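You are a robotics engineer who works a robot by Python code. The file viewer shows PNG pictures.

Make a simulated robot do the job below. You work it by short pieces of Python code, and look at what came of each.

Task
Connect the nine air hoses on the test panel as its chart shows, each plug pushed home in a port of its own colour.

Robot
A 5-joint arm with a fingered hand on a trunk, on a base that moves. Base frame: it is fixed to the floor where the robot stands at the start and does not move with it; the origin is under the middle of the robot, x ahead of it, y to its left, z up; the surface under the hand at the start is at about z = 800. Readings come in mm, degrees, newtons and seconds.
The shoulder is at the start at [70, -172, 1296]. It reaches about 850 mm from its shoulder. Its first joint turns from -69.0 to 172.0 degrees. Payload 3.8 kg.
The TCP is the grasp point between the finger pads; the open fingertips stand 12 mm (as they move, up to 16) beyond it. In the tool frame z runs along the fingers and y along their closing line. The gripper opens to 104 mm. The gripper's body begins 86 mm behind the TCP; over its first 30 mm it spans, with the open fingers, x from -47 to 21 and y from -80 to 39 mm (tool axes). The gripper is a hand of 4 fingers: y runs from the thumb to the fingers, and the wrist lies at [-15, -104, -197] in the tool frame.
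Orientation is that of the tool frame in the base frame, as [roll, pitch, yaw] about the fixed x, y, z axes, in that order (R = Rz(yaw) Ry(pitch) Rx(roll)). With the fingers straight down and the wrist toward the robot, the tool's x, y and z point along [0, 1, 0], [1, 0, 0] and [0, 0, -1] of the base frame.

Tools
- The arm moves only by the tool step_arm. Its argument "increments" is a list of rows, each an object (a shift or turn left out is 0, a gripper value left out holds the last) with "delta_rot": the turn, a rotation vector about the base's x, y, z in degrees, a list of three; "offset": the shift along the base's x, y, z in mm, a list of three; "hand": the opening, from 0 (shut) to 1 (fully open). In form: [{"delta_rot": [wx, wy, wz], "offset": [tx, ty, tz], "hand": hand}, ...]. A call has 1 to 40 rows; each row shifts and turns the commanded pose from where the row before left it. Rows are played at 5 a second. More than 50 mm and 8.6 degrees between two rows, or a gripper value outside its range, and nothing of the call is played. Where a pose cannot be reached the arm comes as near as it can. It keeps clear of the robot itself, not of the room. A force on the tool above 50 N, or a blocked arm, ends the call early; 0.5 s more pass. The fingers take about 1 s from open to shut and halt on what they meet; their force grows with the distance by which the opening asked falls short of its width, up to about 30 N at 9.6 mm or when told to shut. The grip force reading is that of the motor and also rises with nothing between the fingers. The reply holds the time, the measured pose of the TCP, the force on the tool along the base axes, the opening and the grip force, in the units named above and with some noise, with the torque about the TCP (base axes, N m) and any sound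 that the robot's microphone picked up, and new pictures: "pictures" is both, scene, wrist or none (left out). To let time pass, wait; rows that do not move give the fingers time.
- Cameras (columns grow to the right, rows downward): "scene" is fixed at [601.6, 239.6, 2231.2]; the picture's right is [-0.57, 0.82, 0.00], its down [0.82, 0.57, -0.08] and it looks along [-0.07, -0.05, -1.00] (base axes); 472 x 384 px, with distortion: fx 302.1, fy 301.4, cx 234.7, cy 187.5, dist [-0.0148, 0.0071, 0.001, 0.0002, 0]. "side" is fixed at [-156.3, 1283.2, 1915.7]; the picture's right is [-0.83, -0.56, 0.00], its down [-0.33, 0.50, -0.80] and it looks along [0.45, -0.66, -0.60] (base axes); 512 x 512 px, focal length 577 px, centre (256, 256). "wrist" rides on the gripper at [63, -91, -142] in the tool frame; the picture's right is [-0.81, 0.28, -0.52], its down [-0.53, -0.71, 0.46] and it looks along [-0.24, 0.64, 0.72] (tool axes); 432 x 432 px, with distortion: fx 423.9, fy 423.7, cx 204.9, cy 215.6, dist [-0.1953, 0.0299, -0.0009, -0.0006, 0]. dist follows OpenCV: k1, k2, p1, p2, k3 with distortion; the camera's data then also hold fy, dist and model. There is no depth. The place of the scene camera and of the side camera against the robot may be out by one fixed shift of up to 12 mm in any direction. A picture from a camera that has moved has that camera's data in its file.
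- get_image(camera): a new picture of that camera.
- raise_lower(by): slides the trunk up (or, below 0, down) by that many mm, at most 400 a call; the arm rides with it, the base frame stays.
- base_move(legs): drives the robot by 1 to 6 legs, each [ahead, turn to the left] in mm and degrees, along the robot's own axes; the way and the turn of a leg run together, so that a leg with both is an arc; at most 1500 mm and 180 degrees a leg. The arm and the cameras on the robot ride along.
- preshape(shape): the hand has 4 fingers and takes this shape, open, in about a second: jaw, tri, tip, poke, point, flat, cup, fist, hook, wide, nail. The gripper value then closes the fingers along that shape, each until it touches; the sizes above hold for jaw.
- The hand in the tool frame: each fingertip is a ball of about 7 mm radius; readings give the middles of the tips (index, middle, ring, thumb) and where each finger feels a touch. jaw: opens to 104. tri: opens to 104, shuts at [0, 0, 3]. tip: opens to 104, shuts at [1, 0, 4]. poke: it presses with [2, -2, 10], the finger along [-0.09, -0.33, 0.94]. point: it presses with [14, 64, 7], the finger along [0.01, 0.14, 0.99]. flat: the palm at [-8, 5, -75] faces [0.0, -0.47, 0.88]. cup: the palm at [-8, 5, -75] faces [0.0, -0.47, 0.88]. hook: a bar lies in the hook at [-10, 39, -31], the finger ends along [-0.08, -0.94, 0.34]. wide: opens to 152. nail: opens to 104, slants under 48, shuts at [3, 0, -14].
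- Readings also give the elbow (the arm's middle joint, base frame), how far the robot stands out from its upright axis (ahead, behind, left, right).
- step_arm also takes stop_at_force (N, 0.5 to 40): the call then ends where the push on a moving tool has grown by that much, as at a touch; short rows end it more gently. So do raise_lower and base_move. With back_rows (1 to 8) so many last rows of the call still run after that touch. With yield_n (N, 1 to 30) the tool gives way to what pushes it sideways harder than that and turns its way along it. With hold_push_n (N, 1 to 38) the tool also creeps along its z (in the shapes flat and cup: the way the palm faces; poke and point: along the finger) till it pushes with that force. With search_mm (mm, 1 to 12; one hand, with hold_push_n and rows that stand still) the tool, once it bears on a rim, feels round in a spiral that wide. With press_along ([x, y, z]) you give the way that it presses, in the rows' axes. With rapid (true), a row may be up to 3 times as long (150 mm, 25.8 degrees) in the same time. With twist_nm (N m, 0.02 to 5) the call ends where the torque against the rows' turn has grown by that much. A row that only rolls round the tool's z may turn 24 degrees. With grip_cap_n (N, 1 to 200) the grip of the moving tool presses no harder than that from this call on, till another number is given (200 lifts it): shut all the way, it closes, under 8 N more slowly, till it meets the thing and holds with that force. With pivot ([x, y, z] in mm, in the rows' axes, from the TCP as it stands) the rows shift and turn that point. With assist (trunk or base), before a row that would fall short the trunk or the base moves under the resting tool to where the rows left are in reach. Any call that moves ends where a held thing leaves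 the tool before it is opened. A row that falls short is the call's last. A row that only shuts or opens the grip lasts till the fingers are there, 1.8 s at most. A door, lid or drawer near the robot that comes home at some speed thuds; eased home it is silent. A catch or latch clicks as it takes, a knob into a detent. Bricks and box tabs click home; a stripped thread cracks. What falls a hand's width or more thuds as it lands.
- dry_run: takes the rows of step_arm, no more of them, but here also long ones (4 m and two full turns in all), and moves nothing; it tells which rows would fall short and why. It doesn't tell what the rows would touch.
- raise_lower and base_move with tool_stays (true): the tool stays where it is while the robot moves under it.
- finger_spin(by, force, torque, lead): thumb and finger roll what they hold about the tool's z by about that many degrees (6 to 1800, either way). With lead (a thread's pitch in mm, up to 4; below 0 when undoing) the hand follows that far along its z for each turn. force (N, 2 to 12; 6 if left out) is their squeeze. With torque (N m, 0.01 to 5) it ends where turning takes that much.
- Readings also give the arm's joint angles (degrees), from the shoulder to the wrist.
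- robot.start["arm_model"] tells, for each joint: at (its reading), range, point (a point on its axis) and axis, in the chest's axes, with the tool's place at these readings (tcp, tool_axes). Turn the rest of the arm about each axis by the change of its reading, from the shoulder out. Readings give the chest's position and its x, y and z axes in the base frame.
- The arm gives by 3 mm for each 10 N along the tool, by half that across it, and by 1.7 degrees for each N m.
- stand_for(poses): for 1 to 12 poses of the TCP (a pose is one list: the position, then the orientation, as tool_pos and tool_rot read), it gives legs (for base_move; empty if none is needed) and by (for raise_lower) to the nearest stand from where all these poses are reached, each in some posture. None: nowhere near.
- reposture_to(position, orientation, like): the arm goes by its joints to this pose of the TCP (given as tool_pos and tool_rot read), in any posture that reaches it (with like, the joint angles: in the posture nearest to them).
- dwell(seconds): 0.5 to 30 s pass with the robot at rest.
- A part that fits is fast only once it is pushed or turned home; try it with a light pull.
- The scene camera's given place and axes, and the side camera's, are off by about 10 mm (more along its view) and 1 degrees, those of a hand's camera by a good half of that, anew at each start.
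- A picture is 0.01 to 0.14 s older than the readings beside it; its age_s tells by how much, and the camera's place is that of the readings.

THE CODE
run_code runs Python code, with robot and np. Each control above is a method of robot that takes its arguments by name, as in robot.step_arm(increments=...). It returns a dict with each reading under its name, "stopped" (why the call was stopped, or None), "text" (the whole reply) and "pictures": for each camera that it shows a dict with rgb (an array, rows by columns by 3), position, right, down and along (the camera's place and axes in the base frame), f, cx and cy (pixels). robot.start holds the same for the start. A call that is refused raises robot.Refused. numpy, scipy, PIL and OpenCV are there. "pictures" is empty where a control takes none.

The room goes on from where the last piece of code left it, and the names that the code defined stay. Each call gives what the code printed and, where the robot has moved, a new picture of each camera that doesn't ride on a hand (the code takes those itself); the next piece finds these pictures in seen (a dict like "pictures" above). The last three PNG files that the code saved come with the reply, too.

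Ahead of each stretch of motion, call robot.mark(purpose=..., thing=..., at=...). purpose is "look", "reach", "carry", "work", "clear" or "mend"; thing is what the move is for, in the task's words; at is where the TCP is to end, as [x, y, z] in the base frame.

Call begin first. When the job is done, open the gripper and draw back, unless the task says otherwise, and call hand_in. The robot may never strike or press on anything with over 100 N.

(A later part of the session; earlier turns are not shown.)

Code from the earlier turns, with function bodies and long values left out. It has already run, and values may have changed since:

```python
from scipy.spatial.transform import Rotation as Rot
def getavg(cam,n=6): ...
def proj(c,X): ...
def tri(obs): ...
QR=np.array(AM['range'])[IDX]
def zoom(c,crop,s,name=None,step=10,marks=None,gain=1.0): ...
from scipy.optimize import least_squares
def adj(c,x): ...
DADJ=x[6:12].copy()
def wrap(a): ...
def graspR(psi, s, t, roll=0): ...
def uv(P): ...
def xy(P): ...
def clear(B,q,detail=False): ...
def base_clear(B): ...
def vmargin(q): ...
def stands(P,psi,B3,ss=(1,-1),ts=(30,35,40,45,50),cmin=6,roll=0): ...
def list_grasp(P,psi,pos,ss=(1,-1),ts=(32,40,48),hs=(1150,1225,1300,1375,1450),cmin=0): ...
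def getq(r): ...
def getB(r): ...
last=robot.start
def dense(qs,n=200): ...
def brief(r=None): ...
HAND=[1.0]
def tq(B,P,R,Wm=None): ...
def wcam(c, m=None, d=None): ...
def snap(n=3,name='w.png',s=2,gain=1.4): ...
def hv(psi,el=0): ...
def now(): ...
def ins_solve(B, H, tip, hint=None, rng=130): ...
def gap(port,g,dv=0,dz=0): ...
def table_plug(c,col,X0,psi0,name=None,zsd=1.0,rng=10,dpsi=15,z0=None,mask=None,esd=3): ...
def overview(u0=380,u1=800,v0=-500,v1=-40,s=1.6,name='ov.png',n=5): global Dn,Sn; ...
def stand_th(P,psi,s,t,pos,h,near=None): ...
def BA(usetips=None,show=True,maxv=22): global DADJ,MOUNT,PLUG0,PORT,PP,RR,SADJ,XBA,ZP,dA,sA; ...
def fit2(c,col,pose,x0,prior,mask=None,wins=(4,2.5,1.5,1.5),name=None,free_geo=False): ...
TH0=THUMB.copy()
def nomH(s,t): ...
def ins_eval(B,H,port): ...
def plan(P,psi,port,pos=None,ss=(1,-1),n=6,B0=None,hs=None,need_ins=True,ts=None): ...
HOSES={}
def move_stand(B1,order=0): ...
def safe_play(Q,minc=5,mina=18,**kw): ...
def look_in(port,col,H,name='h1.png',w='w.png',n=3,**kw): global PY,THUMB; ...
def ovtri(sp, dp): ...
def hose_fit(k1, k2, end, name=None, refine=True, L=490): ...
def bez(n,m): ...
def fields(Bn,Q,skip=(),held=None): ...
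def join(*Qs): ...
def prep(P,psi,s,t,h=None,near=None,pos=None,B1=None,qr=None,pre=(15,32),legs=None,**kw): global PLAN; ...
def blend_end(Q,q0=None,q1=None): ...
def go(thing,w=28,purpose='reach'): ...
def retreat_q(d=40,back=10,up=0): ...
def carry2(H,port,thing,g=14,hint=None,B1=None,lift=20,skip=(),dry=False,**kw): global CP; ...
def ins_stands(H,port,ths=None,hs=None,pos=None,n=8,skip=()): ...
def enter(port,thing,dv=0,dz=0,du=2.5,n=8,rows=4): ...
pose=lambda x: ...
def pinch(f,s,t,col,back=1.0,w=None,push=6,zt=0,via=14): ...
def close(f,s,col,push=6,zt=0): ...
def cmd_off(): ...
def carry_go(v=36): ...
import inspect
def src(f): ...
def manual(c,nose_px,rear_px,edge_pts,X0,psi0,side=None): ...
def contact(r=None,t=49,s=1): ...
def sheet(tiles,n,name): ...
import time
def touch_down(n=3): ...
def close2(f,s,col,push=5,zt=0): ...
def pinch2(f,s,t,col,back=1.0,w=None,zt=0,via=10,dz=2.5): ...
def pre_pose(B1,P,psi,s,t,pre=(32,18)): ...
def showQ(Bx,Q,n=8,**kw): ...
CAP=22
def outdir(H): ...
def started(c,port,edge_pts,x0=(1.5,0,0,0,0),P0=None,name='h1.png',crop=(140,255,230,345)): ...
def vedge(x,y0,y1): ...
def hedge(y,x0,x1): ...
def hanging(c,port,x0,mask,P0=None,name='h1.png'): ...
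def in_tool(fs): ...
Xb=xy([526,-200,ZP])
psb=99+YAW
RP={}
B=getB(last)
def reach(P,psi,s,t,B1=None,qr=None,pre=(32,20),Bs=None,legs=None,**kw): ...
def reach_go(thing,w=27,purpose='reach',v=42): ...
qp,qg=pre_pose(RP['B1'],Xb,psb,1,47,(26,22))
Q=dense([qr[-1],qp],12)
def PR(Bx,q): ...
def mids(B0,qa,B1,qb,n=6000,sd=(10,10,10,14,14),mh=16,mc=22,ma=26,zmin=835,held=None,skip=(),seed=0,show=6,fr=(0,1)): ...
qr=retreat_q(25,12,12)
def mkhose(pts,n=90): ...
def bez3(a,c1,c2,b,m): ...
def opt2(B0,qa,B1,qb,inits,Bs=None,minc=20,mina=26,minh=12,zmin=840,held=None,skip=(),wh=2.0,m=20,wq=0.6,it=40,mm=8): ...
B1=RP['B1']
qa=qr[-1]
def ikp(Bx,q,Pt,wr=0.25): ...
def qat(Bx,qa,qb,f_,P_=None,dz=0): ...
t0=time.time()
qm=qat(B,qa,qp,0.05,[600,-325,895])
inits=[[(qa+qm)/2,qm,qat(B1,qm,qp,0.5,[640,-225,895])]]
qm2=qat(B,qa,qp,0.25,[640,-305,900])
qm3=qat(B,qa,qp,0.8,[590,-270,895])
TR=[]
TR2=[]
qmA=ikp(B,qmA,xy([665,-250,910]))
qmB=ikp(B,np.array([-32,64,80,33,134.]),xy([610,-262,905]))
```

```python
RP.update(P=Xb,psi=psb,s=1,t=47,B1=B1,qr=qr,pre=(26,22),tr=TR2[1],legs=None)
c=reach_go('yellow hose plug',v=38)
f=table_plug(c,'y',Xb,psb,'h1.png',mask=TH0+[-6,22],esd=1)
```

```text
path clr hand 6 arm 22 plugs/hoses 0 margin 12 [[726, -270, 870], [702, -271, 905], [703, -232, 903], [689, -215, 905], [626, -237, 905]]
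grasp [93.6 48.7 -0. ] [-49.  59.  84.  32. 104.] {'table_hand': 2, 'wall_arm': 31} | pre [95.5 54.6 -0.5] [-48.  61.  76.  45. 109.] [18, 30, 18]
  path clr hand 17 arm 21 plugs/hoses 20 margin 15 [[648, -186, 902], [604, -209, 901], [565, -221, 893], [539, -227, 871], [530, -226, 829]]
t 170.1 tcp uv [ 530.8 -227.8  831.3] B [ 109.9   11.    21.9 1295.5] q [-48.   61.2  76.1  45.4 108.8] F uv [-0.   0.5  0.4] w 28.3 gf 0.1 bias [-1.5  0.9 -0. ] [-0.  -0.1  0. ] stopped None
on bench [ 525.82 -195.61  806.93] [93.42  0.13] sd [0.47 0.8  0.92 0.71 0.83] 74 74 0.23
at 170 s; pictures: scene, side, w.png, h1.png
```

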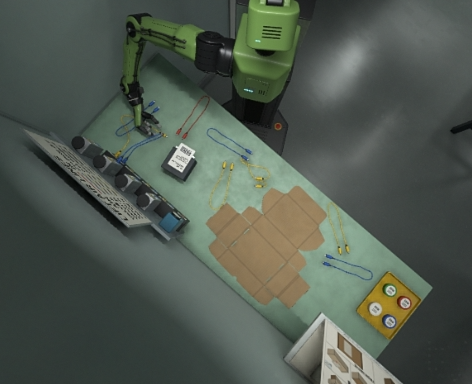

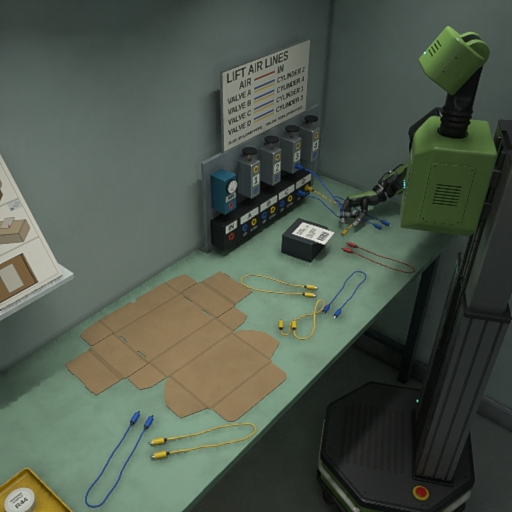

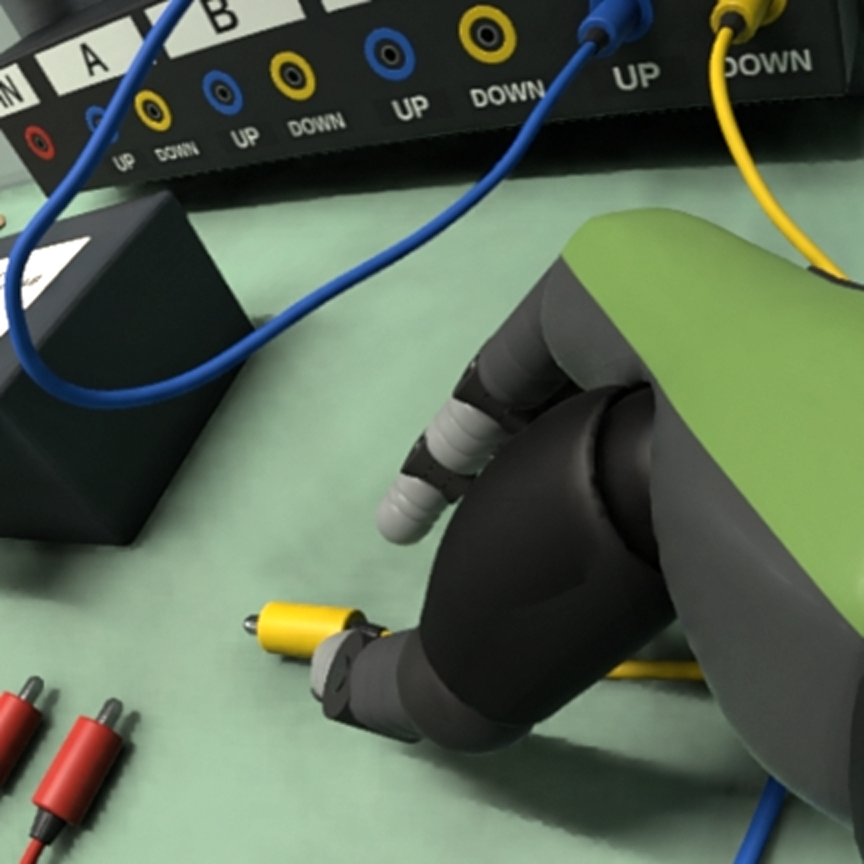

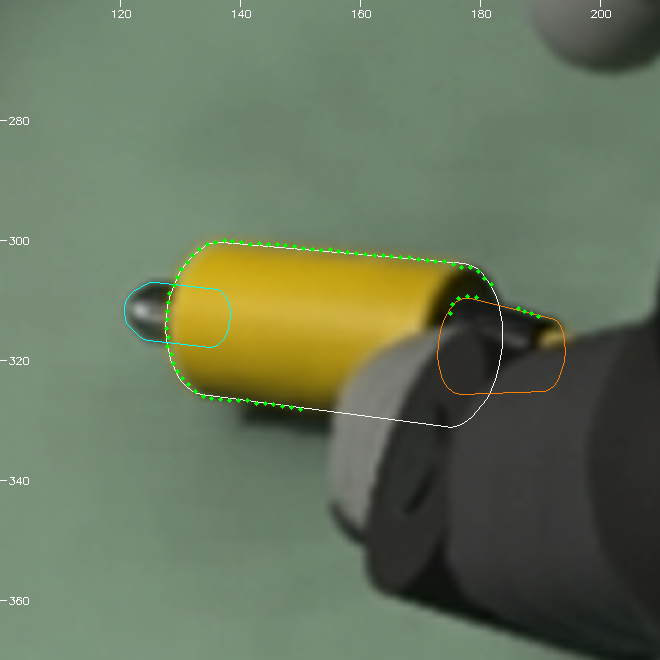

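```python
H=pinch2(f,1,47.5,'y',back=1.5,w=26.5,via=9)
```

```text
pinch pose [93.5 48.5 -0. ] [-49.02  59.1   84.91  31.23 103.54] {'table_hand': 3, 'wall_arm': 31}
path: hand clr 4 (at 0.99) arm 30 tcp 11 joint margin 16; tcp uv [[532, -229, 831], [531, -222, 831], [530, -216, 830], [530, -212, 828], [529, -208, 826], [528, -205, 823], [528, -203, 820], [528, -201, 816]] [ 528. -201.  811.]
down [-1.2, -0.9, 1.5] [[-4.6, 19.6, 11.1], None, None, [-4.6, -23.0, 11.3]] pinch z 808.6
pressed [-0.2, -0.1, -0.1] pinch z 808.6 w 25.0 gf 0.0 [None, None, None, None]
pressed [0.3, -1.3, 3.6] pinch z 809.0 w 27.0 gf 0.0 [[-5.4, 21.3, 10.6], None, None, [-5.4, -22.3, 12.2]]
t 174.5 tcp uv [ 527.7 -200.8  811.1] B [ 109.4   11.4   21.9 1295.5] q [-49.1  59.4  84.8  31.6 103.5] F uv [-0.6  0.2  3. ] w 7.1 gf 29.4 bias [ 0.5 -0.1  0.3] [ 0.   0.1 -0. ] stopped None
expected in hand [ 0.47 -0.5   6.76] 48.5 0.5
t 174.5 tips [ 1.4 11.   3.7] [  1.2 -12.4   3.1] touch-tip (along,out,y) [(0.6, 3.4, -4.1), (1.1, 3.5, 4.0)] touch gap [ 0.   0.1 15.3] gf 29.4 w 7.1 F [-0.6  0.2  3. ]
in hand [ 0.44 -0.48  5.49 48.32  0.48] sd [0.34 0.58 1.03 1.63 1.19] 33 33 0.23
rings {}
plug centre from the tips middle: along 1.0, outward 2.0; tips apart 23.4 w 7.1 gf 29.4 [[-0.8, 6.9, 6.4], None, None, [-0.7, -8.4, 6.3]]
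   e from the tips -1.4
at 175 s; pictures: scene, side, w.png, h1.png
```

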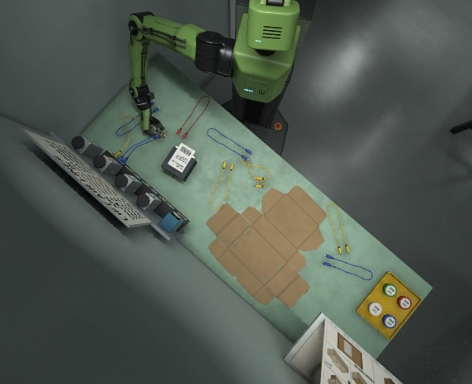

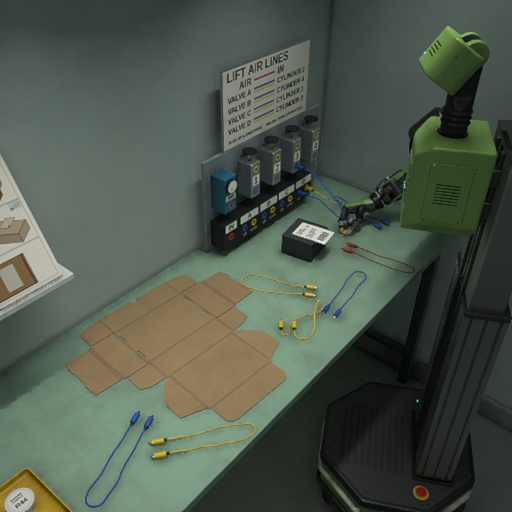

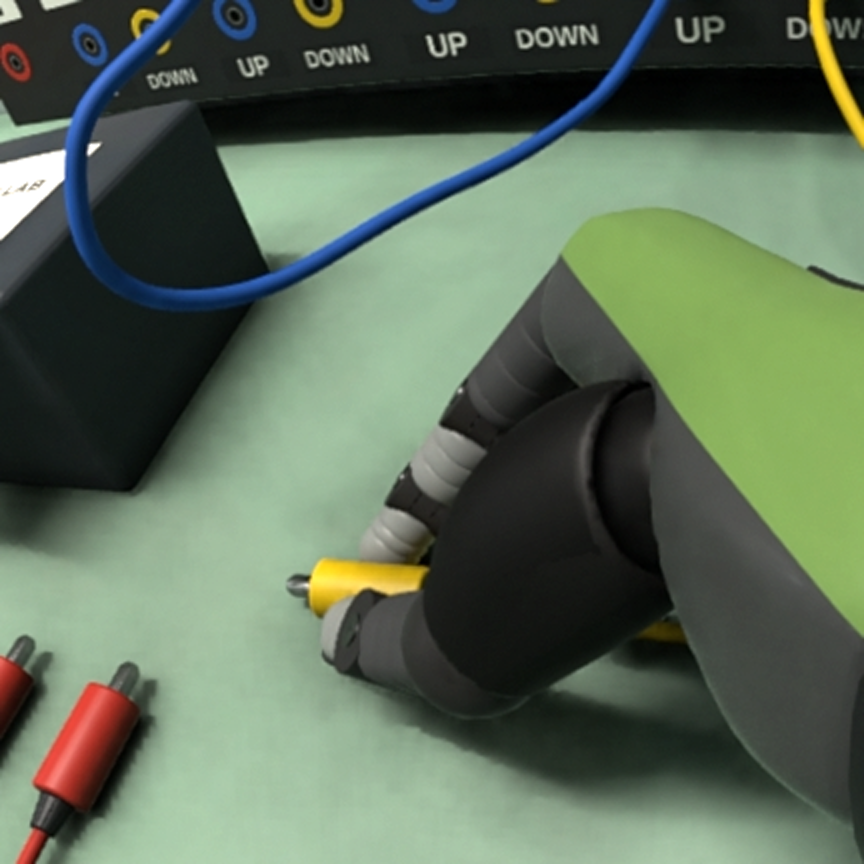

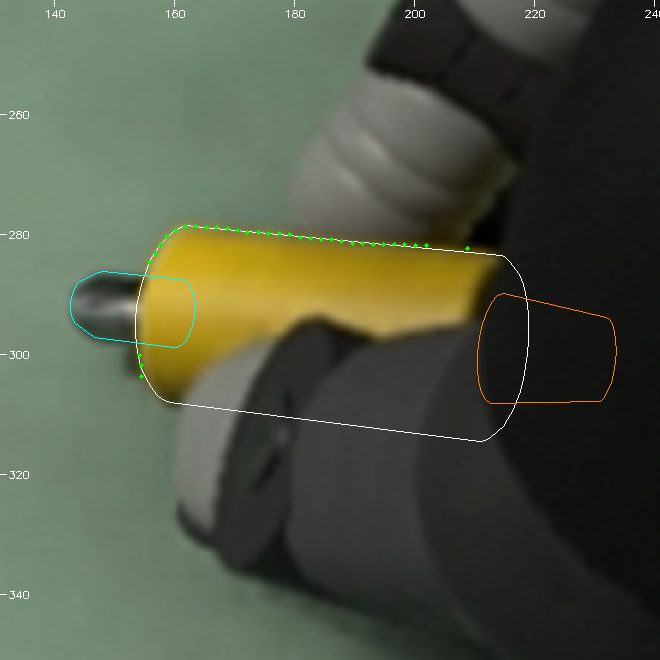

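```python
B,q0,pin,R0,bias=now()
for h_ in (1380,1400,1420,1440,1460,1480):
    Bx=np.r_[B[:3],h_]; print(h_,ins_eval(Bx,H,'3y'))
```

```text
1380 [{'roll': 11, 'q': array([ -7.,  50., 120., -98., 152.]), 'm': 14, 'ch': 25, 'ca': 94, 'nb': 61}]
1400 [{'roll': 13, 'q': array([ -8.,  49., 118., -94., 154.]), 'm': 12, 'ch': 25, 'ca': 94, 'nb': 60}]
1420 [{'roll': 15, 'q': array([-10.,  48., 116., -90., 156.]), 'm': 10, 'ch': 25, 'ca': 94, 'nb': 59}]
1440 [{'roll': 17, 'q': array([-11.,  47., 113., -85., 157.]), 'm': 8, 'ch': 26, 'ca': 96, 'nb': 59}]
1460 [{'roll': 20, 'q': array([-12.,  45., 110., -81., 158.]), 'm': 7, 'ch': 26, 'ca': 98, 'nb': 58}]
1480 [{'roll': 22, 'q': array([-12.,  44., 108., -77., 159.]), 'm': 6, 'ch': 26, 'ca': 101, 'nb': 57}]
at 175 s; pictures: none, as the robot has not moved
```

```python
def ins_q(Bx,H,port,g,hint,dv=0,dz=0,bias=0):
    o=ins_solve(Bx,H,gap(port,g,dv,dz)-bias,hint=hint); o.sort(key=lambda o:abs(wrap(o[0]-hint))); return o[0]
def carry3(H,port,thing,hint,inits=None,B1=None,g=6,g1=24,lift=12,Bs=None,legs=None,skip=(),**kw):
    global CP
    B,q0,pin,R0,bias=now(); B1=B if B1 is None else np.array(B1,float); ro,qi=ins_q(B1,H,port,g1,hint)
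    ql=tq(B,pin+[0,0,lift],R0) if lift else q0; print('roll',round(ro),qi.round(0),'clr',[round(float(v[0])) for v in fields(B1[None],qi[None],skip,H)[:3]],'margin',vmargin(qi[None]).round(0))
    ini=inits(B,ql,B1,qi) if inits else [[(ql+qi)/2]]
    tr=opt2(B,ql,B1,qi,ini,Bs=Bs,held=H,skip=skip,**{'zmin':835,'minc':20,'minh':16,'it':80,**kw}); CP=dict(H=H,port=port,thing=thing,g=g,g1=g1,ro=ro,B1=B1,tr=tr,ql=ql,legs=legs,skip=skip)
    show2(B,tr['Q1'],skip,H)
    if tr['move']: show2(B1,tr['Q2'],skip,H)
def show2(Bx,Q,skip=(),H=None,n=8):
    F=fields(np.tile(Bx,(len(Q),1)),Q,skip,H); ii=np.linspace(0,len(Q)-1,n).astype(int); a=uv(np.array([F[4][i]@(H['a'] if H else np.array([0,0,1.])) for i in ii])[0]) if False else None
    print('hand',F[0][ii].round(0),'min %.0f'%F[0].min(),'arm min %.0f'%F[1].min(),'hoses',F[2][ii].round(0),'min %.0f'%F[2].min(),'margin %.0f'%vmargin(Q).min()); print('   ',F[3][ii].round(0).astype(int).tolist())
    if H: print('    nose heading/elev',[(int(np.degrees(np.arctan2(a[1],a[0]))),int(np.degrees(np.arcsin(a[2])))) for a in [uv(PR(Bx,Q[i])[1]@H['a']) for i in ii]])
def carry_go3(v=36):
    L=CP; tr=L['tr']; H=L['H']; port=L['port']; robot.mark(purpose='carry',thing=L['thing'],at=list(gap(port,L['g']+25).round(0))); q0=getq(last)
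    off=cmd_off(); print('command offset',off.round(1)); first=dense([q0,L['ql']],20)
    if tr['move']:
        safe_play(join(first,tr['Q1']),v=v,grip_cap_n=CAP); contact(t=H['t'],s=H['s'])
        if L.get('legs'): drive(L['legs'],L['B1'],tr['order'])
        else: move_stand(L['B1'],tr['order'])
        off=cmd_off(); print('command offset',off.round(1))
    B=getB(last); bias=0 if tr['move'] else np.array([0,0,np.clip(off[2],-7,0)])
    qs=[ins_q(B,H,port,g,L['ro'],bias=bias)[1] for g in (L['g1'],L['g'])]
    if tr['move']: Q=join(blend_end(tr['Q2'],getq(last),qs[0]),dense(qs,20))
    else: Q=join(first,blend_end(tr['Q1'],None,qs[0]),dense(qs,20))
    safe_play(Q,v=v,grip_cap_n=CAP,ease=2.5); brief(); contact(t=H['t'],s=H['s'])
y1=HOSES.pop('y1')
def ini_(B,ql,B1,qi):
    out=[]
    for P_ in ([540,-250,900],[600,-260,930],[520,-240,960]):
        qm=ikp(B,ql+(qi-ql)*0.25,xy(P_)); out.append([ikp(B,(ql+qm)/2,xy([530,-232,860])),qm,ikp(B1,(qm+qi)/2,xy([660,-225,1045]))])
    return out
carry3(H,'3y','yellow hose plug',12,ini_,B1=np.r_[B[:3],1385],mina=22)
```

```text
roll 11 [-13.  52. 126. -99. 157.] clr [23, 97, 64] margin [15.]
cost 1668 order 0 mid q [-50.  79.  77.  29. 139.] sweep hand 46 arm 30 hoses 19
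hand [12. 19. 25. 30. 34. 39. 42. 46.] min 12 arm min 23 hoses [19. 19. 22. 22. 20. 19. 19. 19.] min 19 margin 16
    [[527, -198, 821], [541, -210, 829], [555, -223, 836], [568, -235, 843], [582, -246, 849], [597, -255, 853], [614, -261, 857], [634, -266, 860]]
    nose heading/elev [(101, 1), (99, 3), (97, 4), (94, 4), (92, 4), (90, 2), (87, 0), (85, -2)]
hand [57. 38. 25. 19. 20. 22. 18. 23.] min 18 arm min 30 hoses [65. 55. 51. 48. 37. 19. 24. 64.] min 15 margin 15
    [[634, -266, 949], [655, -258, 951], [673, -251, 947], [687, -246, 946], [698, -244, 955], [704, -242, 981], [704, -233, 1018], [697, -200, 1064]]
    nose heading/elev [(85, -2), (82, -6), (76, -11), (68, -15), (55, -17), (39, -14), (20, -7), (0, 0)]
at 175 s; pictures: none, as the robot has not moved
```

```python
HOSES['y1a']=y1[:48]
def ini_(B,ql,B1,qi):
    out=[]
    for P_ in ([545,-250,900],[590,-255,915],[520,-235,940]):
        qm=ikp(B,ql+(qi-ql)*0.1,xy(P_)); out.append([ikp(B,(ql+qm)/2,xy([530,-230,860])),qm,ikp(B1,(qm+qi)/2,xy([660,-235,1045]))])
    return out
carry3(H,'3y','yellow hose plug',12,ini_,B1=np.r_[B[:3],1385],mina=21,minh=22,wh=1.5)
```

```text
roll 11 [-13.  52. 126. -99. 157.] clr [23, 97, 64] margin [15.]
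cost 1747 order 0 mid q [-53.  89.  74.  38. 137.] sweep hand 34 arm 34 hoses 21
hand [12. 22. 36. 50. 63. 74. 57. 35.] min 12 arm min 21 hoses [19. 21. 24. 22. 22. 21. 22. 21.] min 19 margin 11
    [[527, -198, 821], [535, -215, 832], [545, -230, 846], [559, -242, 862], [576, -249, 876], [595, -253, 887], [617, -254, 894], [644, -255, 896]]
    nose heading/elev [(101, 1), (103, 1), (105, 1), (108, 0), (110, -1), (110, -2), (106, -3), (99, -4)]
hand [34. 20. 20. 26. 32. 31. 30. 23.] min 20 arm min 34 hoses [44. 43. 41. 30. 21. 25. 41. 64.] min 21 margin 11
    [[644, -255, 985], [671, -242, 954], [686, -240, 950], [693, -242, 966], [694, -243, 990], [691, -236, 1015], [690, -221, 1038], [697, -200, 1064]]
    nose heading/elev [(99, -4), (86, -17), (70, -22), (51, -21), (35, -14), (20, -8), (9, -3), (0, 0)]
at 175 s; pictures: none, as the robot has not moved
```

```python
CAP=22
carry_go3()
H1=look_in('3y','y',H,sx=1.5,st=5,se=3,dts=(-5,0,5),rng=1.8)
```

```text
command offset [-1.3 -0.2 -1.4]
  path clr hand -3 arm 21 plugs/hoses 23 margin 11 [[527, -198, 809], [536, -217, 834], [555, -239, 857], [586, -251, 882], [644, -255, 896]]
t 176.6 tips [ 1.4 11.   3.7] [  0.9 -12.4   3.3] touch-tip (along,out,y) [(0.4, 1.3, -3.7), (1.1, 0.9, 5.2)] touch gap [-0.1  0.3 14.5] gf 10.2 w 7.9 F [ 0.6 -0.1  0. ]
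command offset [ 0.7 -0.2  0.9]
  path clr hand 17 arm 35 plugs/hoses 21 margin 11 [[644, -254, 983], [680, -239, 947], [693, -243, 978], [690, -231, 1023], [715, -200, 1064]]
STOPPED stopped in row 15: the held thing left the tool; the commanded pose is now the measured one
time_s: 182.4
tool_pos: [662.4, -305.2, 1013.9]
tool_rot: [178.5, -39.1, 18.7]
ft_force: [-0.2, -0.2, -0.2]
ft_torque: [0.03, 0.01, 0.04]
gripper_width: 0.0
grasp_force: 9.9
shape: tip
fingertips: [[0.2, 5.8, 5.1], [-8.2, -2.7, -48.4], [-24.7, -7.2, -55.4], [-0.5, -7.0, 3.7]]
joint angles: [-34.5, 69.7, 0.0, 119.3, 0.0, -73.1, 156.0]
elbow: [317.5, -431.9, 1271.2]
joints allow a turn about the tool's z of: [0.0, 0.0]
trunk travel left (down, up): [-838.0, 102.0]
robot x, y, heading: [109.2, 12.8, 22.0]
stands out: [409.0, 272.0, 309.0, 565.0]
chest position: [109.8, 10.3, 1384.8]
chest axes: [[0.9278, 0.373, 0.0], [-0.373, 0.9278, 0.0011], [0.0004, -0.001, 1.0]]
heard: thud
stopped in row 15: the held thing left the tool; the commanded pose is now the measured one
Traceback (most recent call last):
  File "code158", line 2, in <module>
    carry_go3()
    ~~~~~~~~~^^
  File "code156", line 27, in carry_go3
    safe_play(Q,v=v,grip_cap_n=CAP,ease=2.5); brief(); contact(t=H['t'],s=H['s'])
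    ~~~~~~~~~^^^^^^^^^^^^^^^^^^^^^^^^^^^^^^^
  File "code55", line 20, in safe_play
    if r['stopped']: print(r['text']); raise RuntimeError('stopped')
                                       ^^^^^^^^^^^^^^^^^^^^^^^^^^^^^
RuntimeError: stopped
at 183 s; pictures: scene, side
```

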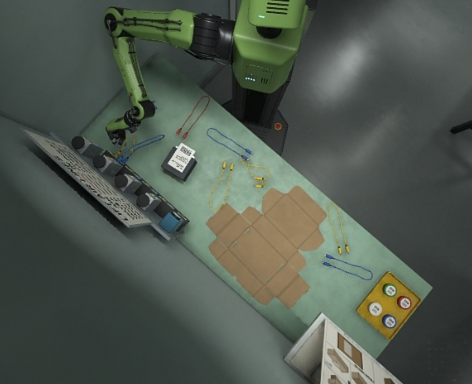

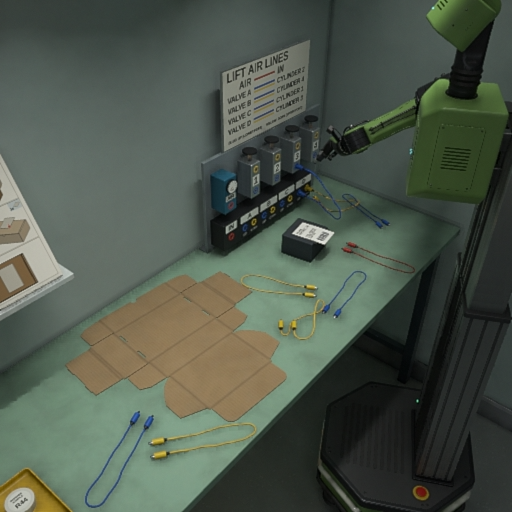

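```python
HAND[0]=0
r_=robot.get_image(camera='wrist'); print([k for k in r_.keys()]); print(r_['text'][:600])
overview(330,800,-500,-40,1.8)
c=snap(3,gain=1.6)
```

```text
['stopped', 'text', 'taken', 'pictures']
taken
at 185 s; pictures: ov.png, w.png
```

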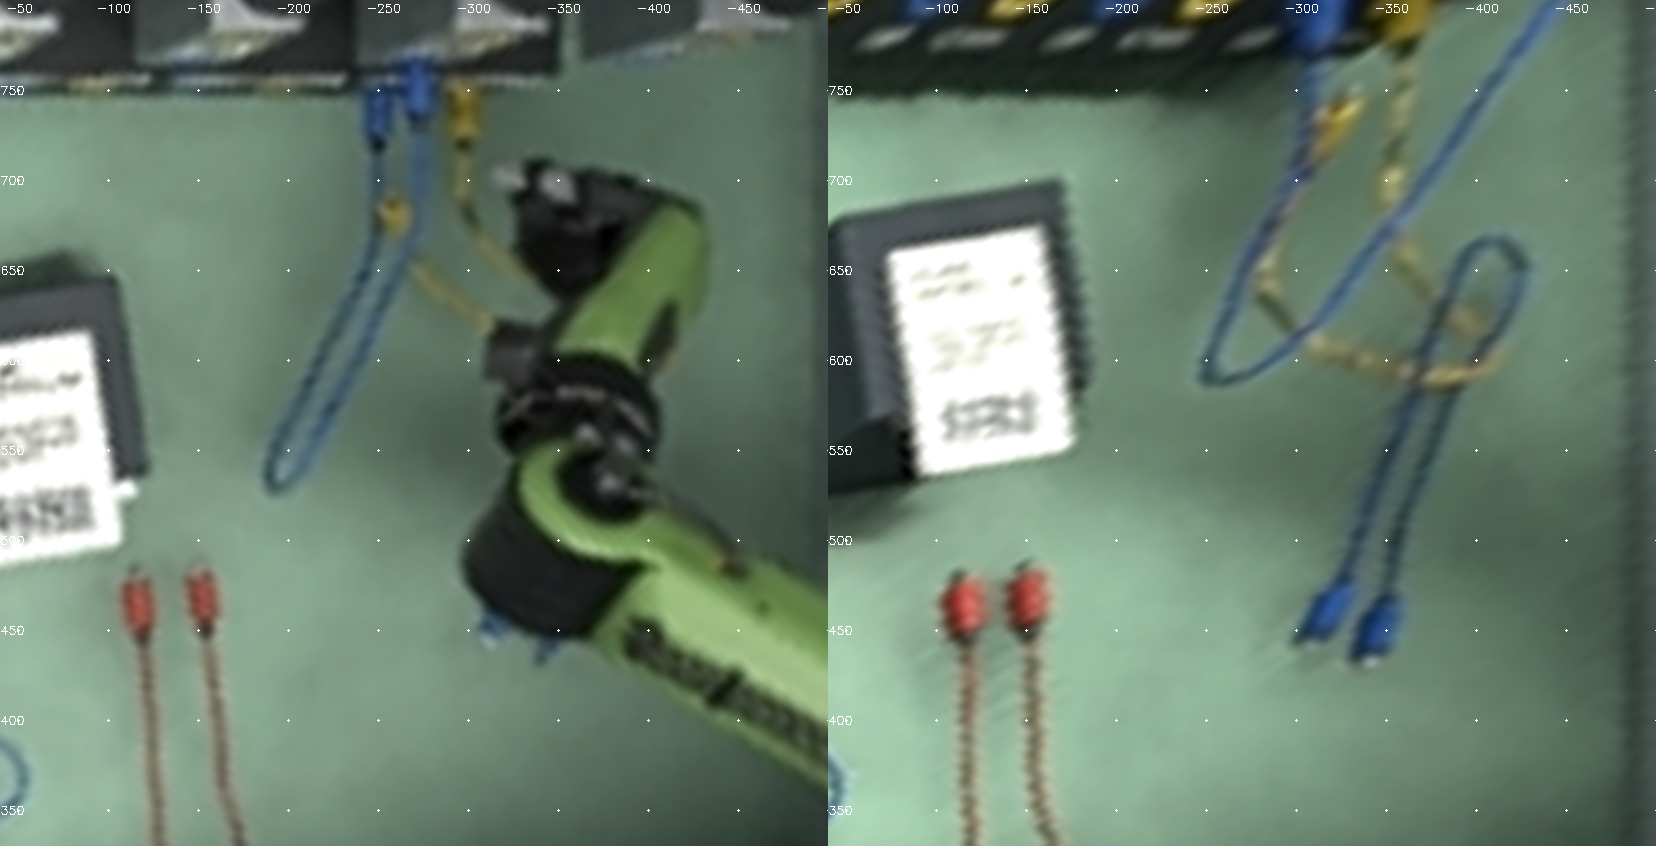

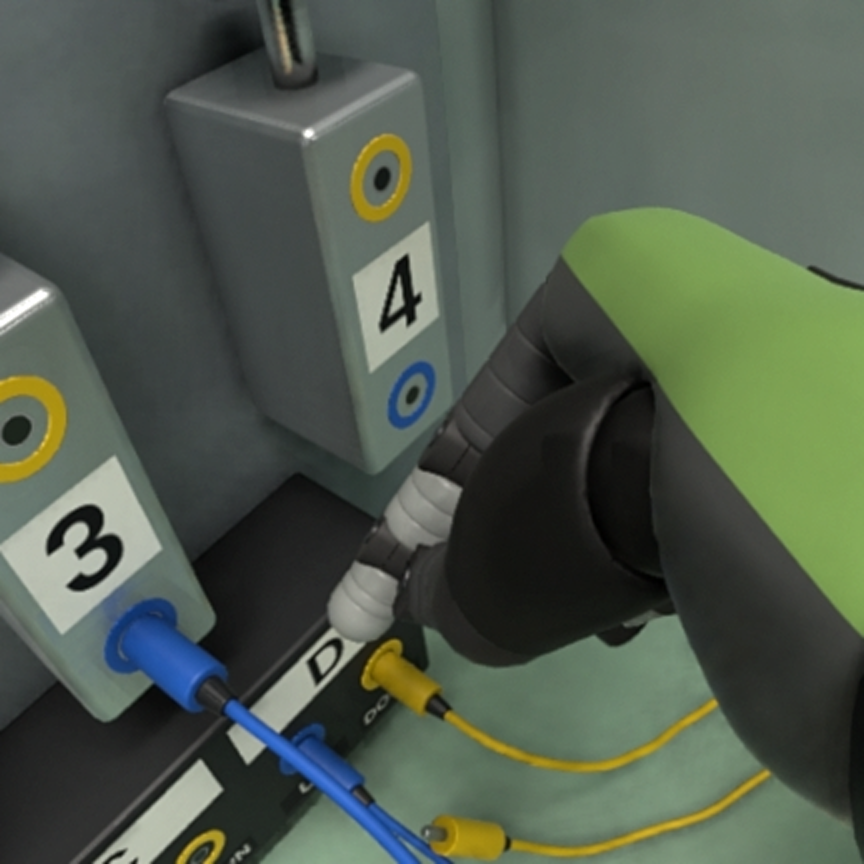

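```python
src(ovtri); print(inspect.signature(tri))
print(ovtri((682,-258),(733,-322)))
zoom(c,(180,360,300,432),8,'a.png',gain=1.8)
zoom(Dn,(285,165,345,225),14,'b.png',gain=1.8); zoom(Sn,(95,125,145,175),16,'h1.png',gain=1.8)
```

```text
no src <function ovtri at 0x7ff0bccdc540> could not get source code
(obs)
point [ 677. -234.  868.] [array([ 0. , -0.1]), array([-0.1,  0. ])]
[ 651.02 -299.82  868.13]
at 185 s; pictures: a.png, b.png, h1.png
```

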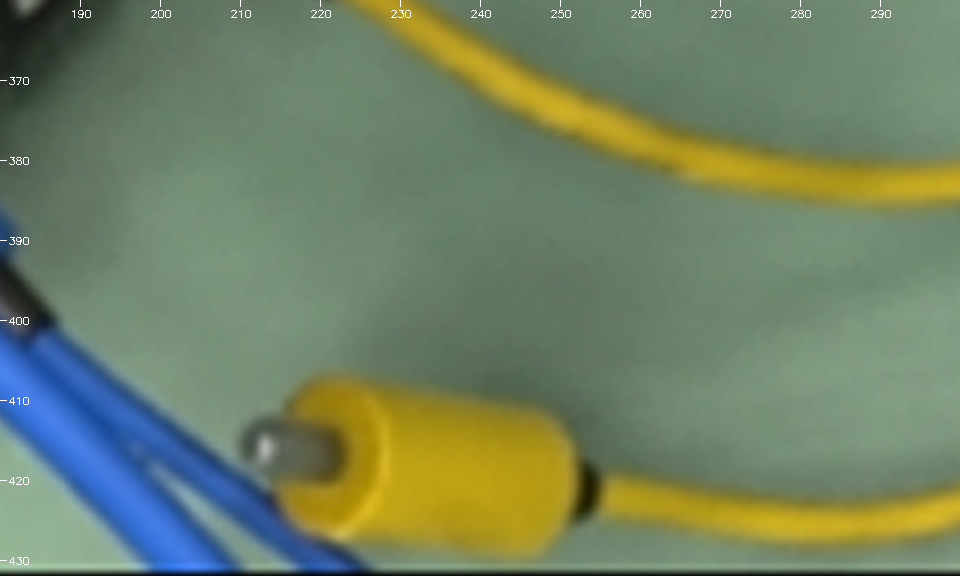

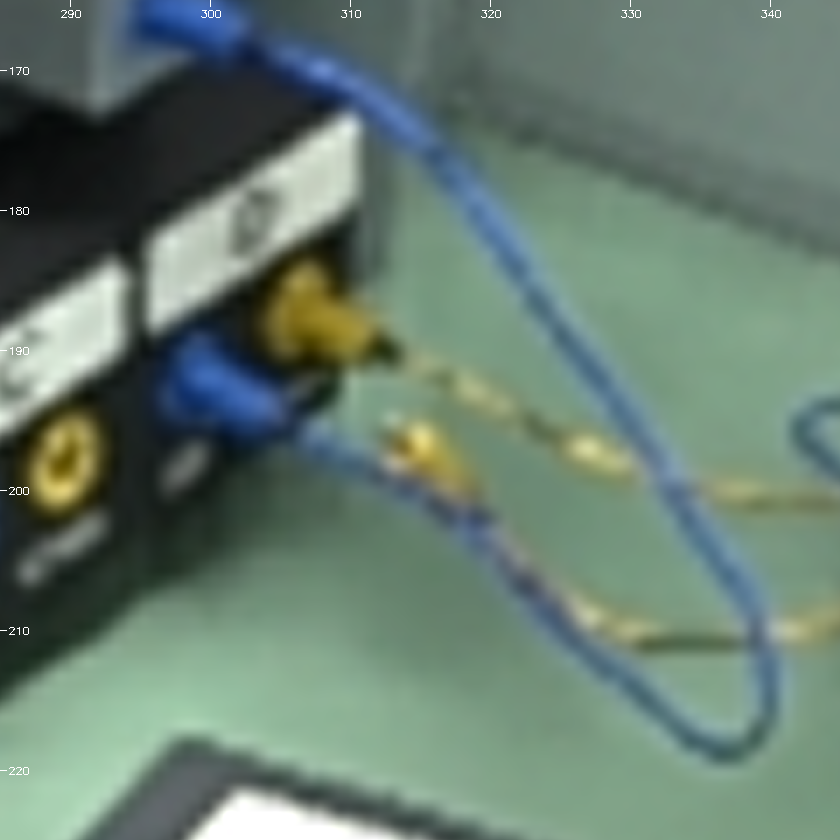

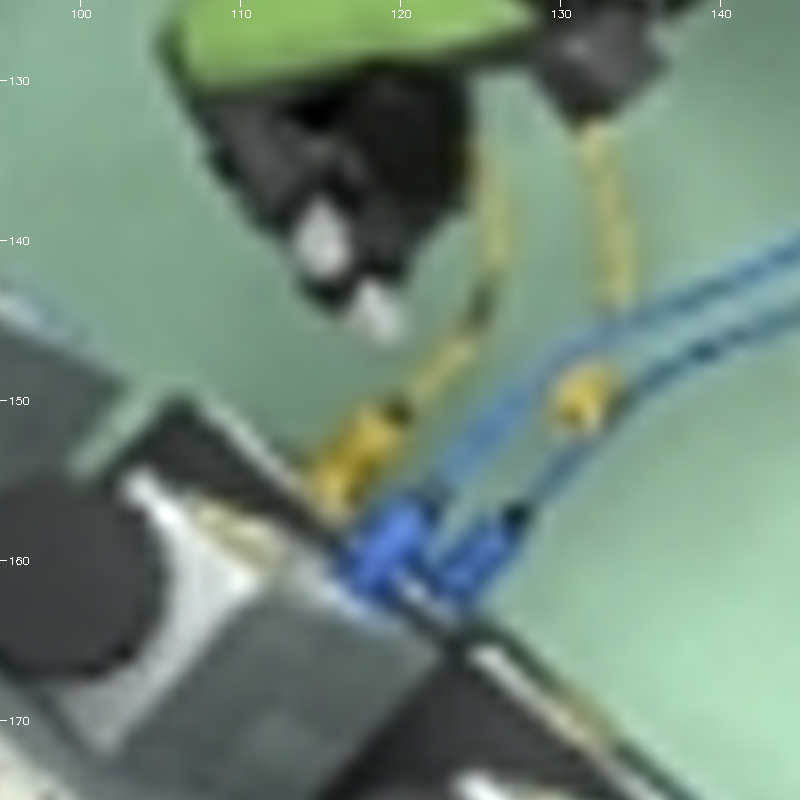

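```python
wc=wcam(c); print([k for k in ('sA','dA','SADJ','DADJ') if k in globals()], type(Sn), list(Sn.keys())[:12]); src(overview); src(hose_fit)
def free_plug(c,col,X0,psi,el,sd=6,name='h1.png',mask=None,asd=25):
    w=wcam(c); pose_=lambda x:(x[:3],hv(x[3],x[4]))
    f=fit2(w,col,pose_,np.r_[X0,psi,el],lambda x:list((x[:3]-X0)/sd)+[(x[3]-psi)/asd,(x[4]-el)/asd],mask,name=name)
    print('plug',None if f is None else (uv(f['x'][:3]).round(1),f['x'][3:].round(1),f['sd'].round(1),f['n'],f['N'],round(f['rms'],2))); return f
X0=xy([677,-234,868])
def res_(x):
    X,a=x[:3],hv(x[3],x[4]); return np.r_[proj(wc,X+a*21.3)-[212.5,416],proj(wc,X+a*13.3)-[221.5,417],proj(wc,X-a*21.1)-[253.5,421.5],(X-X0)/5]
s_=least_squares(res_,np.r_[X0,45,40]); print(uv(s_.x[:3]),s_.x[3:],s_.fun.round(1))
fp=free_plug(c,'y',s_.x[:3],s_.x[3],s_.x[4],sd=4)
```

```text
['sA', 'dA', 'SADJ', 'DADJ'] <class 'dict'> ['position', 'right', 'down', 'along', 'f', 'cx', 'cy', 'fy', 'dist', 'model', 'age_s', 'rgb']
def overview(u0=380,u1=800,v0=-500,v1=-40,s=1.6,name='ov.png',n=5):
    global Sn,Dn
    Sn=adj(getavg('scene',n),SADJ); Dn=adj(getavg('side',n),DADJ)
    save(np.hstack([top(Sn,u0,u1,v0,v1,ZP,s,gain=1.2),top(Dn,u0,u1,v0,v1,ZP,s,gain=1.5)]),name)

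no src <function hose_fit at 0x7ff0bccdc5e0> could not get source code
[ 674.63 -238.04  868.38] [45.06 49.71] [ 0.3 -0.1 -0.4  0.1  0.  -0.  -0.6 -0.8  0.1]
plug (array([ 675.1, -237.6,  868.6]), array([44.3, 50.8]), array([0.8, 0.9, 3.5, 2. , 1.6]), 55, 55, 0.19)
at 185 s; pictures: h1.png
```

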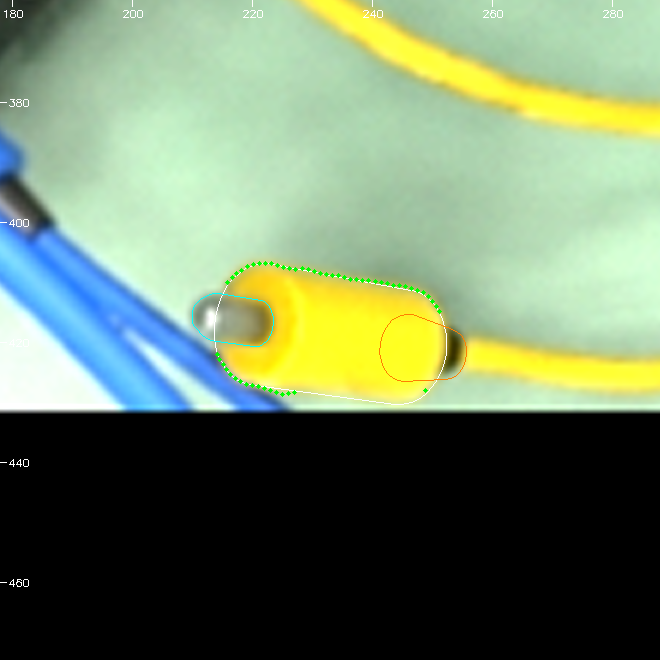

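```python
Dn=adj(getavg('side',12),DADJ); zoom(Dn,(300,175,400,235),12,'b.png',gain=1.9)
print([(k,len(v)) for k,v in HOSES.items()])
```

```text
[('3b', 110), ('y1a', 48)]
at 185 s; pictures: b.png
```

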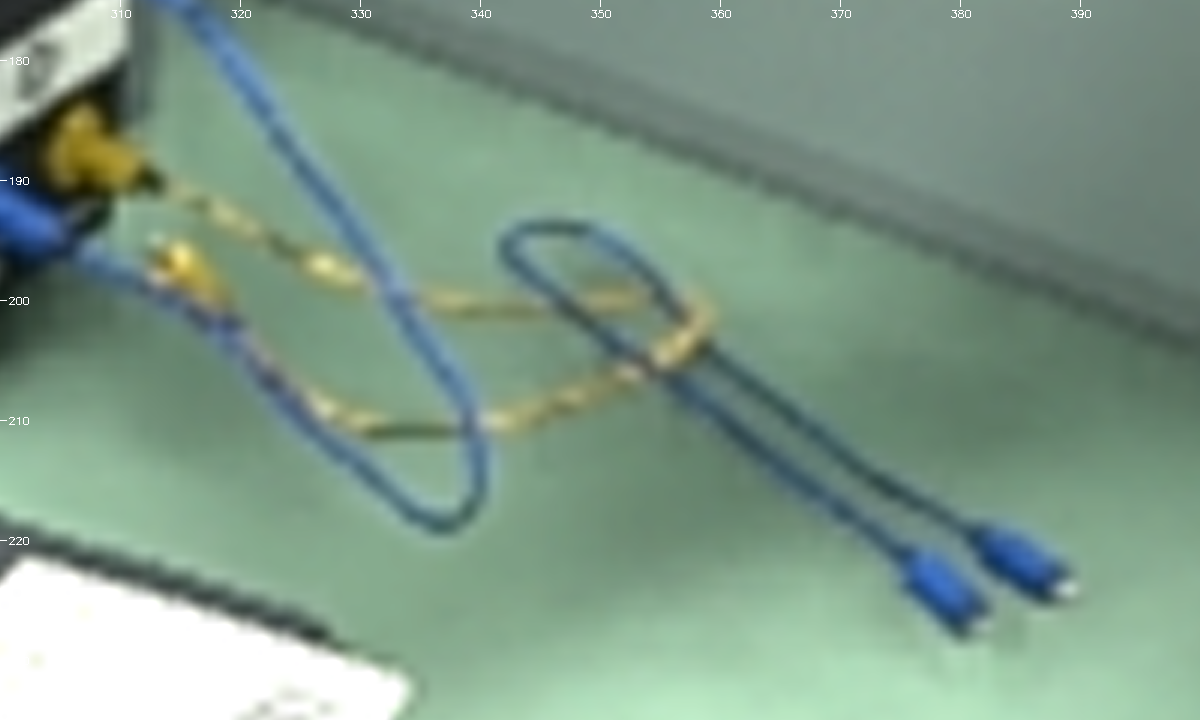

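```python
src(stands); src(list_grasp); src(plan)
def gscan(P,psi,s,t,poss,ths=np.arange(-90,121,3.),hs=(1150,1220,1290,1360,1420,1480),el=0,top=8,cmin=0,amin=20,mmin=5,skip=(),hmin=-99):
    out=[]; Rg=graspR(psi,s,t)
    for pos in poss:
        for h in hs:
            for near in (-60,0,60,120):
                try: o=stand_th(np.array(P,float),psi,s,t,np.array(pos,float),h,near=near)
                except Exception as e: o=None
                if o is None or o[0] is None: continue
                Bx,q=o
                if any(np.abs(Bx-x[0]).max()<0.5 and np.abs(q-x[1]).max()<2 for x in out): continue
                F=fields(Bx[None],q[None],skip); out.append((Bx,q,clear(Bx,q,True),float(F[1][0]),float(F[2][0]),float(vmargin(q[None])[0]),float(base_clear(Bx[None])[0])))
    good=[o for o in out if o[3]>amin and o[5]>mmin and o[6]>20 and min(o[2].values(),default=99)>cmin and o[4]>hmin]
    print(f's {s} t {t}: {len(out)} solutions, {len(good)} good')
    for o in sorted(good,key=lambda o:-min(o[5],25)-min(o[3],50)*0.3)[:top]: print('  ',o[0].round(0),o[1].round(0),o[2],'hose %.0f m %.0f base %.0f'%o[4:])
    return good
Xa2=xy([461,-315,ZP]); Xb2=xy([448,-345,ZP]); t0=time.time()
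poss=[(109,11),(30,11),(60,120),(110,200),(-40,-40)]
for s,t_ in((-1,53),(-1,40),(-1,20),(1,48),(1,30),(1,10)):
    gscan(Xa2,142,s,t_,poss,top=4)
print(time.time()-t0)
```

```text
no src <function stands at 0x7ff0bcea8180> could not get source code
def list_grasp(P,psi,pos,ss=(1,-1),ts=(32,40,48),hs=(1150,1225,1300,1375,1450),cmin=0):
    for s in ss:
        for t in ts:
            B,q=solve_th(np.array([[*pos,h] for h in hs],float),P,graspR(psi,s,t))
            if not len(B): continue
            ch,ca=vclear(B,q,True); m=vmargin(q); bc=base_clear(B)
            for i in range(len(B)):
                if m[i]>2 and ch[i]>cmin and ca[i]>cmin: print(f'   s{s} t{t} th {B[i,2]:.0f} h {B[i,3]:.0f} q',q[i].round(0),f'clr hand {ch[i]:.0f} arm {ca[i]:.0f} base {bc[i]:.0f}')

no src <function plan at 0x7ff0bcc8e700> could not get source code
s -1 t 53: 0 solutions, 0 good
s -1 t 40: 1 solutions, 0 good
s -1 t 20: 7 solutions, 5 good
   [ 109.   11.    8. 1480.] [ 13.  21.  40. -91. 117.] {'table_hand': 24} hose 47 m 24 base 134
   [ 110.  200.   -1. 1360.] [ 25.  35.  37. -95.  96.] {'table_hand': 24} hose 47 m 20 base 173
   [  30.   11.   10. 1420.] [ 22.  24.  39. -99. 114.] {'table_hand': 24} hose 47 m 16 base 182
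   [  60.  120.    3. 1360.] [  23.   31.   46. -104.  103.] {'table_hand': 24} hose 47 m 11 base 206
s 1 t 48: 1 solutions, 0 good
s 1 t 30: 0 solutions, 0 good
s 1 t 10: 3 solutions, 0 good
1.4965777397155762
at 185 s; pictures: none, as the robot has not moved
```

```python
for nm,X_,ps_ in(('a',Xa2,142),('b',Xb2,153)):
    print(nm)
    for t_ in (25,30,35): gscan(X_,ps_,-1,t_,[(109,11),(130,-20),(130,100)],hs=(1300,1385,1440,1485),top=3)
def iscan(H,port,pos=None,hs=(1150,1225,1300,1385,1440,1480),ths=(-30,-20,-10,0,10,20,30,40),mm=3):
    pos=getB(last)[:2] if pos is None else pos; print(port,'      ',' | '.join('%-16d'%x_ for x_ in ths))
    for h_ in hs:
        row=[]
        for th_ in ths:
            Bx=np.r_[pos,th_,h_]; o=[o_ for o_ in ins_eval(Bx,H,port) if o_['m']>mm and o_['ch']>1 and o_['ca']>20 and o_['nb']>1]
            row.append(' '.join('r%d/m%d/c%d'%(o_['roll'],o_['m'],o_['ch']) for o_ in o) or '-')
        print(h_,' | '.join('%-16s'%x_ for x_ in row))
for port in ('4b','Cb'): iscan(nomH(-1,30),port)
```

```text
a
s -1 t 25: 5 solutions, 5 good
   [ 130.  100.    3. 1440.] [ 20.  27.  33. -91. 104.] {'table_hand': 22} hose 45 m 24 base 135
   [ 130.  -20.    7. 1485.] [ 13.  18.  40. -94. 116.] {'table_hand': 22} hose 45 m 21 base 112
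   [ 109.   11.    5. 1440.] [  14.   21.   48. -103.  112.] {'table_hand': 22} hose 45 m 12 base 141
s -1 t 30: 4 solutions, 4 good
   [ 130.  -20.    7. 1485.] [ 20.  19.  27. -91. 112.] {'table_hand': 21} hose 33 m 24 base 111
   [ 109.   11.    5. 1440.] [  19.   21.   38. -101.  108.] {'table_hand': 21} hose 33 m 14 base 141
   [ 130.  100.   -0. 1385.] [  19.   28.   47. -107.   98.] {'table_hand': 21} hose 33 m 8 base 142
s -1 t 35: 3 solutions, 3 good
   [ 109.   11.    7. 1440.] [ 26.  22.  22. -96. 104.] {'table_hand': 19} hose 22 m 19 base 137
   [ 130.  100.    2. 1385.] [  23.   29.   36. -105.   95.] {'table_hand': 19} hose 22 m 10 base 137
   [ 130.  -20.    4. 1440.] [  17.   19.   41. -106.  107.] {'table_hand': 19} hose 22 m 9 base 119
b
s -1 t 25: 7 solutions, 6 good
   [ 109.   11.   11. 1485.] [ 11.  24.  37. -87. 106.] {'table_hand': 22} hose 56 m 28 base 126
   [ 130.  100.    4. 1440.] [ 11.  30.  42. -89.  97.] {'table_hand': 22} hose 56 m 26 base 131
   [ 130.  -20.   10. 1485.] [  4.  22.  50. -93. 110.] {'table_hand': 22} hose 56 m 22 base 103
s -1 t 30: 6 solutions, 6 good
   [ 130.  100.    6. 1440.] [ 16.  31.  31. -87.  93.] {'table_hand': 21} hose 43 m 28 base 126
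   [ 130.  -20.   11. 1485.] [  9.  22.  41. -92. 105.] {'table_hand': 21} hose 43 m 23 base 103
   [ 109.   11.   13. 1485.] [ 18.  25.  21. -82. 102.] {'table_hand': 21} hose 43 m 19 base 122
s -1 t 35: 4 solutions, 4 good
   [ 130.  -20.   12. 1485.] [ 15.  22.  27. -89. 102.] {'table_hand': 19} hose 30 m 25 base 100
   [ 109.   11.    9. 1440.] [ 15.  25.  39. -99.  97.] {'table_hand': 19} hose 30 m 16 base 130
   [ 130.  100.    3. 1385.] [  14.   32.   46. -103.   88.] {'table_hand': 19} hose 30 m 12 base 133
4b        -30              | -20              | -10              | 0                | 10               | 20               | 30               | 40              
1150 -                | -                | -                | -                | -                | -                | -                | -               
1225 r-38/m6/c11      | -                | -                | -                | -                | -                | -                | -               
1300 r-38/m9/c11      | r-43/m13/c13     | r-50/m11/c13     | r-59/m10/c12     | -                | -                | -                | -               
1385 r-39/m10/c11     | r-44/m19/c13     | r-50/m25/c13     | r-57/m25/c12     | r-66/m24/c11     | -                | -                | -               
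1440 r-39/m11/c11     | r-44/m20/c13     | r-49/m29/c13     | r-56/m34/c12     | r-63/m34/c12     | -                | -                | -               
1480 r-40/m11/c12     | r-44/m20/c13     | r-49/m29/c13     | r-55/m38/c12     | r-62/m41/c12     | -                | -                | -               
Cb        -30              | -20              | -10              | 0                | 10               | 20               | 30               | 40              
1150 -                | -                | -                | -                | -                | -                | -                | -               
1225 -                | -                | -                | -                | -                | -                | -                | -               
1300 -                | -                | -                | -                | -                | -                | -                | -               
1385 -                | -                | -                | -                | -                | -                | -                | -               
1440 -                | -                | -                | -                | -                | -                | -                | -               
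1480 -                | -                | -                | -                | -                | -                | -                | -
at 185 s; pictures: none, as the robot has not moved
```

```python
HOSES.pop('y1a'); HOSES['y1']=mkhose([(712,-272,870),(680,-277,866),(650,-305,850),(625,-345,828),(610,-385,812),(595,-395,812),(585,-360,815),(600,-310,812),(635,-275,825),(665,-250,852),(684,-228,884)])
Pa=ovtri((455,-312),(461,-315)) 
B,q0,pin,R0,bias=now(); print(B,q0,uv(pin))
Xa2=xy([459,-314,ZP]); o=stand_th(Xa2,142,-1,35,B[:2],1440,near=7); print(o)
B1=o[0]; qp,qg=pre_pose(B1,Xa2,142,-1,35,(8,36))
print(ins_eval(B1,nomH(-1,35),'4b'))
M_=mids(B,q0,B1,qp,n=3000,sd=(10,12,14,14,14),mh=30,mc=35,ma=40,zmin=860)
```

```text
point [ 457. -309.  812.] [array([-0. ,  0.3]), array([ 0.4, -0.1])]
[ 109.8   10.3   21.9 1384.8] [-34.5  69.7 119.3 -73.1 156. ] [ 690.41 -238.3  1011.31]
(array([ 109.8 ,   10.3 ,    6.28, 1440.  ]), array([ 25.06,  21.93,  24.98, -97.69, 104.1 ]))
grasp [142.   35.3   0. ] [ 25.  22.  25. -98. 104.] {'table_hand': 20} | pre [143.1  36.9   1.8] [  22.   23.   38. -109.  102.] [34, 78, 47]
[{'roll': -62, 'q': array([  14.,   23.,   84.,  -74., -107.]), 'm': 38, 'ch': 17, 'ca': 80, 'nb': 10}]
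9 free
[-20.  48. 110. -89. 137.] [ 659. -265.  938.] [ 562. -402.  993.] 555
[-24.  48. 110. -86. 146.] [ 637. -271.  920.] [ 539. -403.  975.] 558
[-20.  49. 108. -87. 133.] [ 659. -274.  932.] [ 559. -412.  987.] 562
[-21.  43. 104. -91. 154.] [ 616. -292.  888.] [ 513. -418.  943.] 577
[-23.  43. 105. -98. 156.] [ 592. -309.  892.] [ 485. -427.  947.] 596
[-32.  47. 128. -96. 134.] [ 561. -216.  945.] [ 481. -329. 1000.] 597
at 185 s; pictures: none, as the robot has not moved
```

```python
o=stand_th(Xa2,142,-1,35,B[:2],1462,near=7); print(o); B1=o[0]; qp,qg=pre_pose(B1,Xa2,142,-1,35,(6,32)); print(ins_eval(B1,nomH(-1,35),'4b'))
Q=dense([q0,qp],9); 
for Bx in (B,B1): show2(Bx,Q,n=9)
TR=[]
for fr_,dz_ in ((0.3,40),(0.6,90),(0.85,100)):
    qm=qat(B,q0,qp,fr_,dz=dz_); tr=opt2(B,q0,B1,qp,[[qm]],minc=30,mina=35,minh=28,zmin=870,it=80); show2(B,tr['Q1']); show2(B1,tr['Q2']); TR.append(tr)
```

```text
Traceback (most recent call last):
  File "code166", line 1, in <module>
    o=stand_th(Xa2,142,-1,35,B[:2],1462,near=7); print(o); B1=o[0]; qp,qg=pre_pose(B1,Xa2,142,-1,35,(6,32)); print(ins_eval(B1,nomH(-1,35),'4b'))
ValueError: attempt to get argmin of an empty sequence
at 185 s; pictures: none, as the robot has not moved
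```

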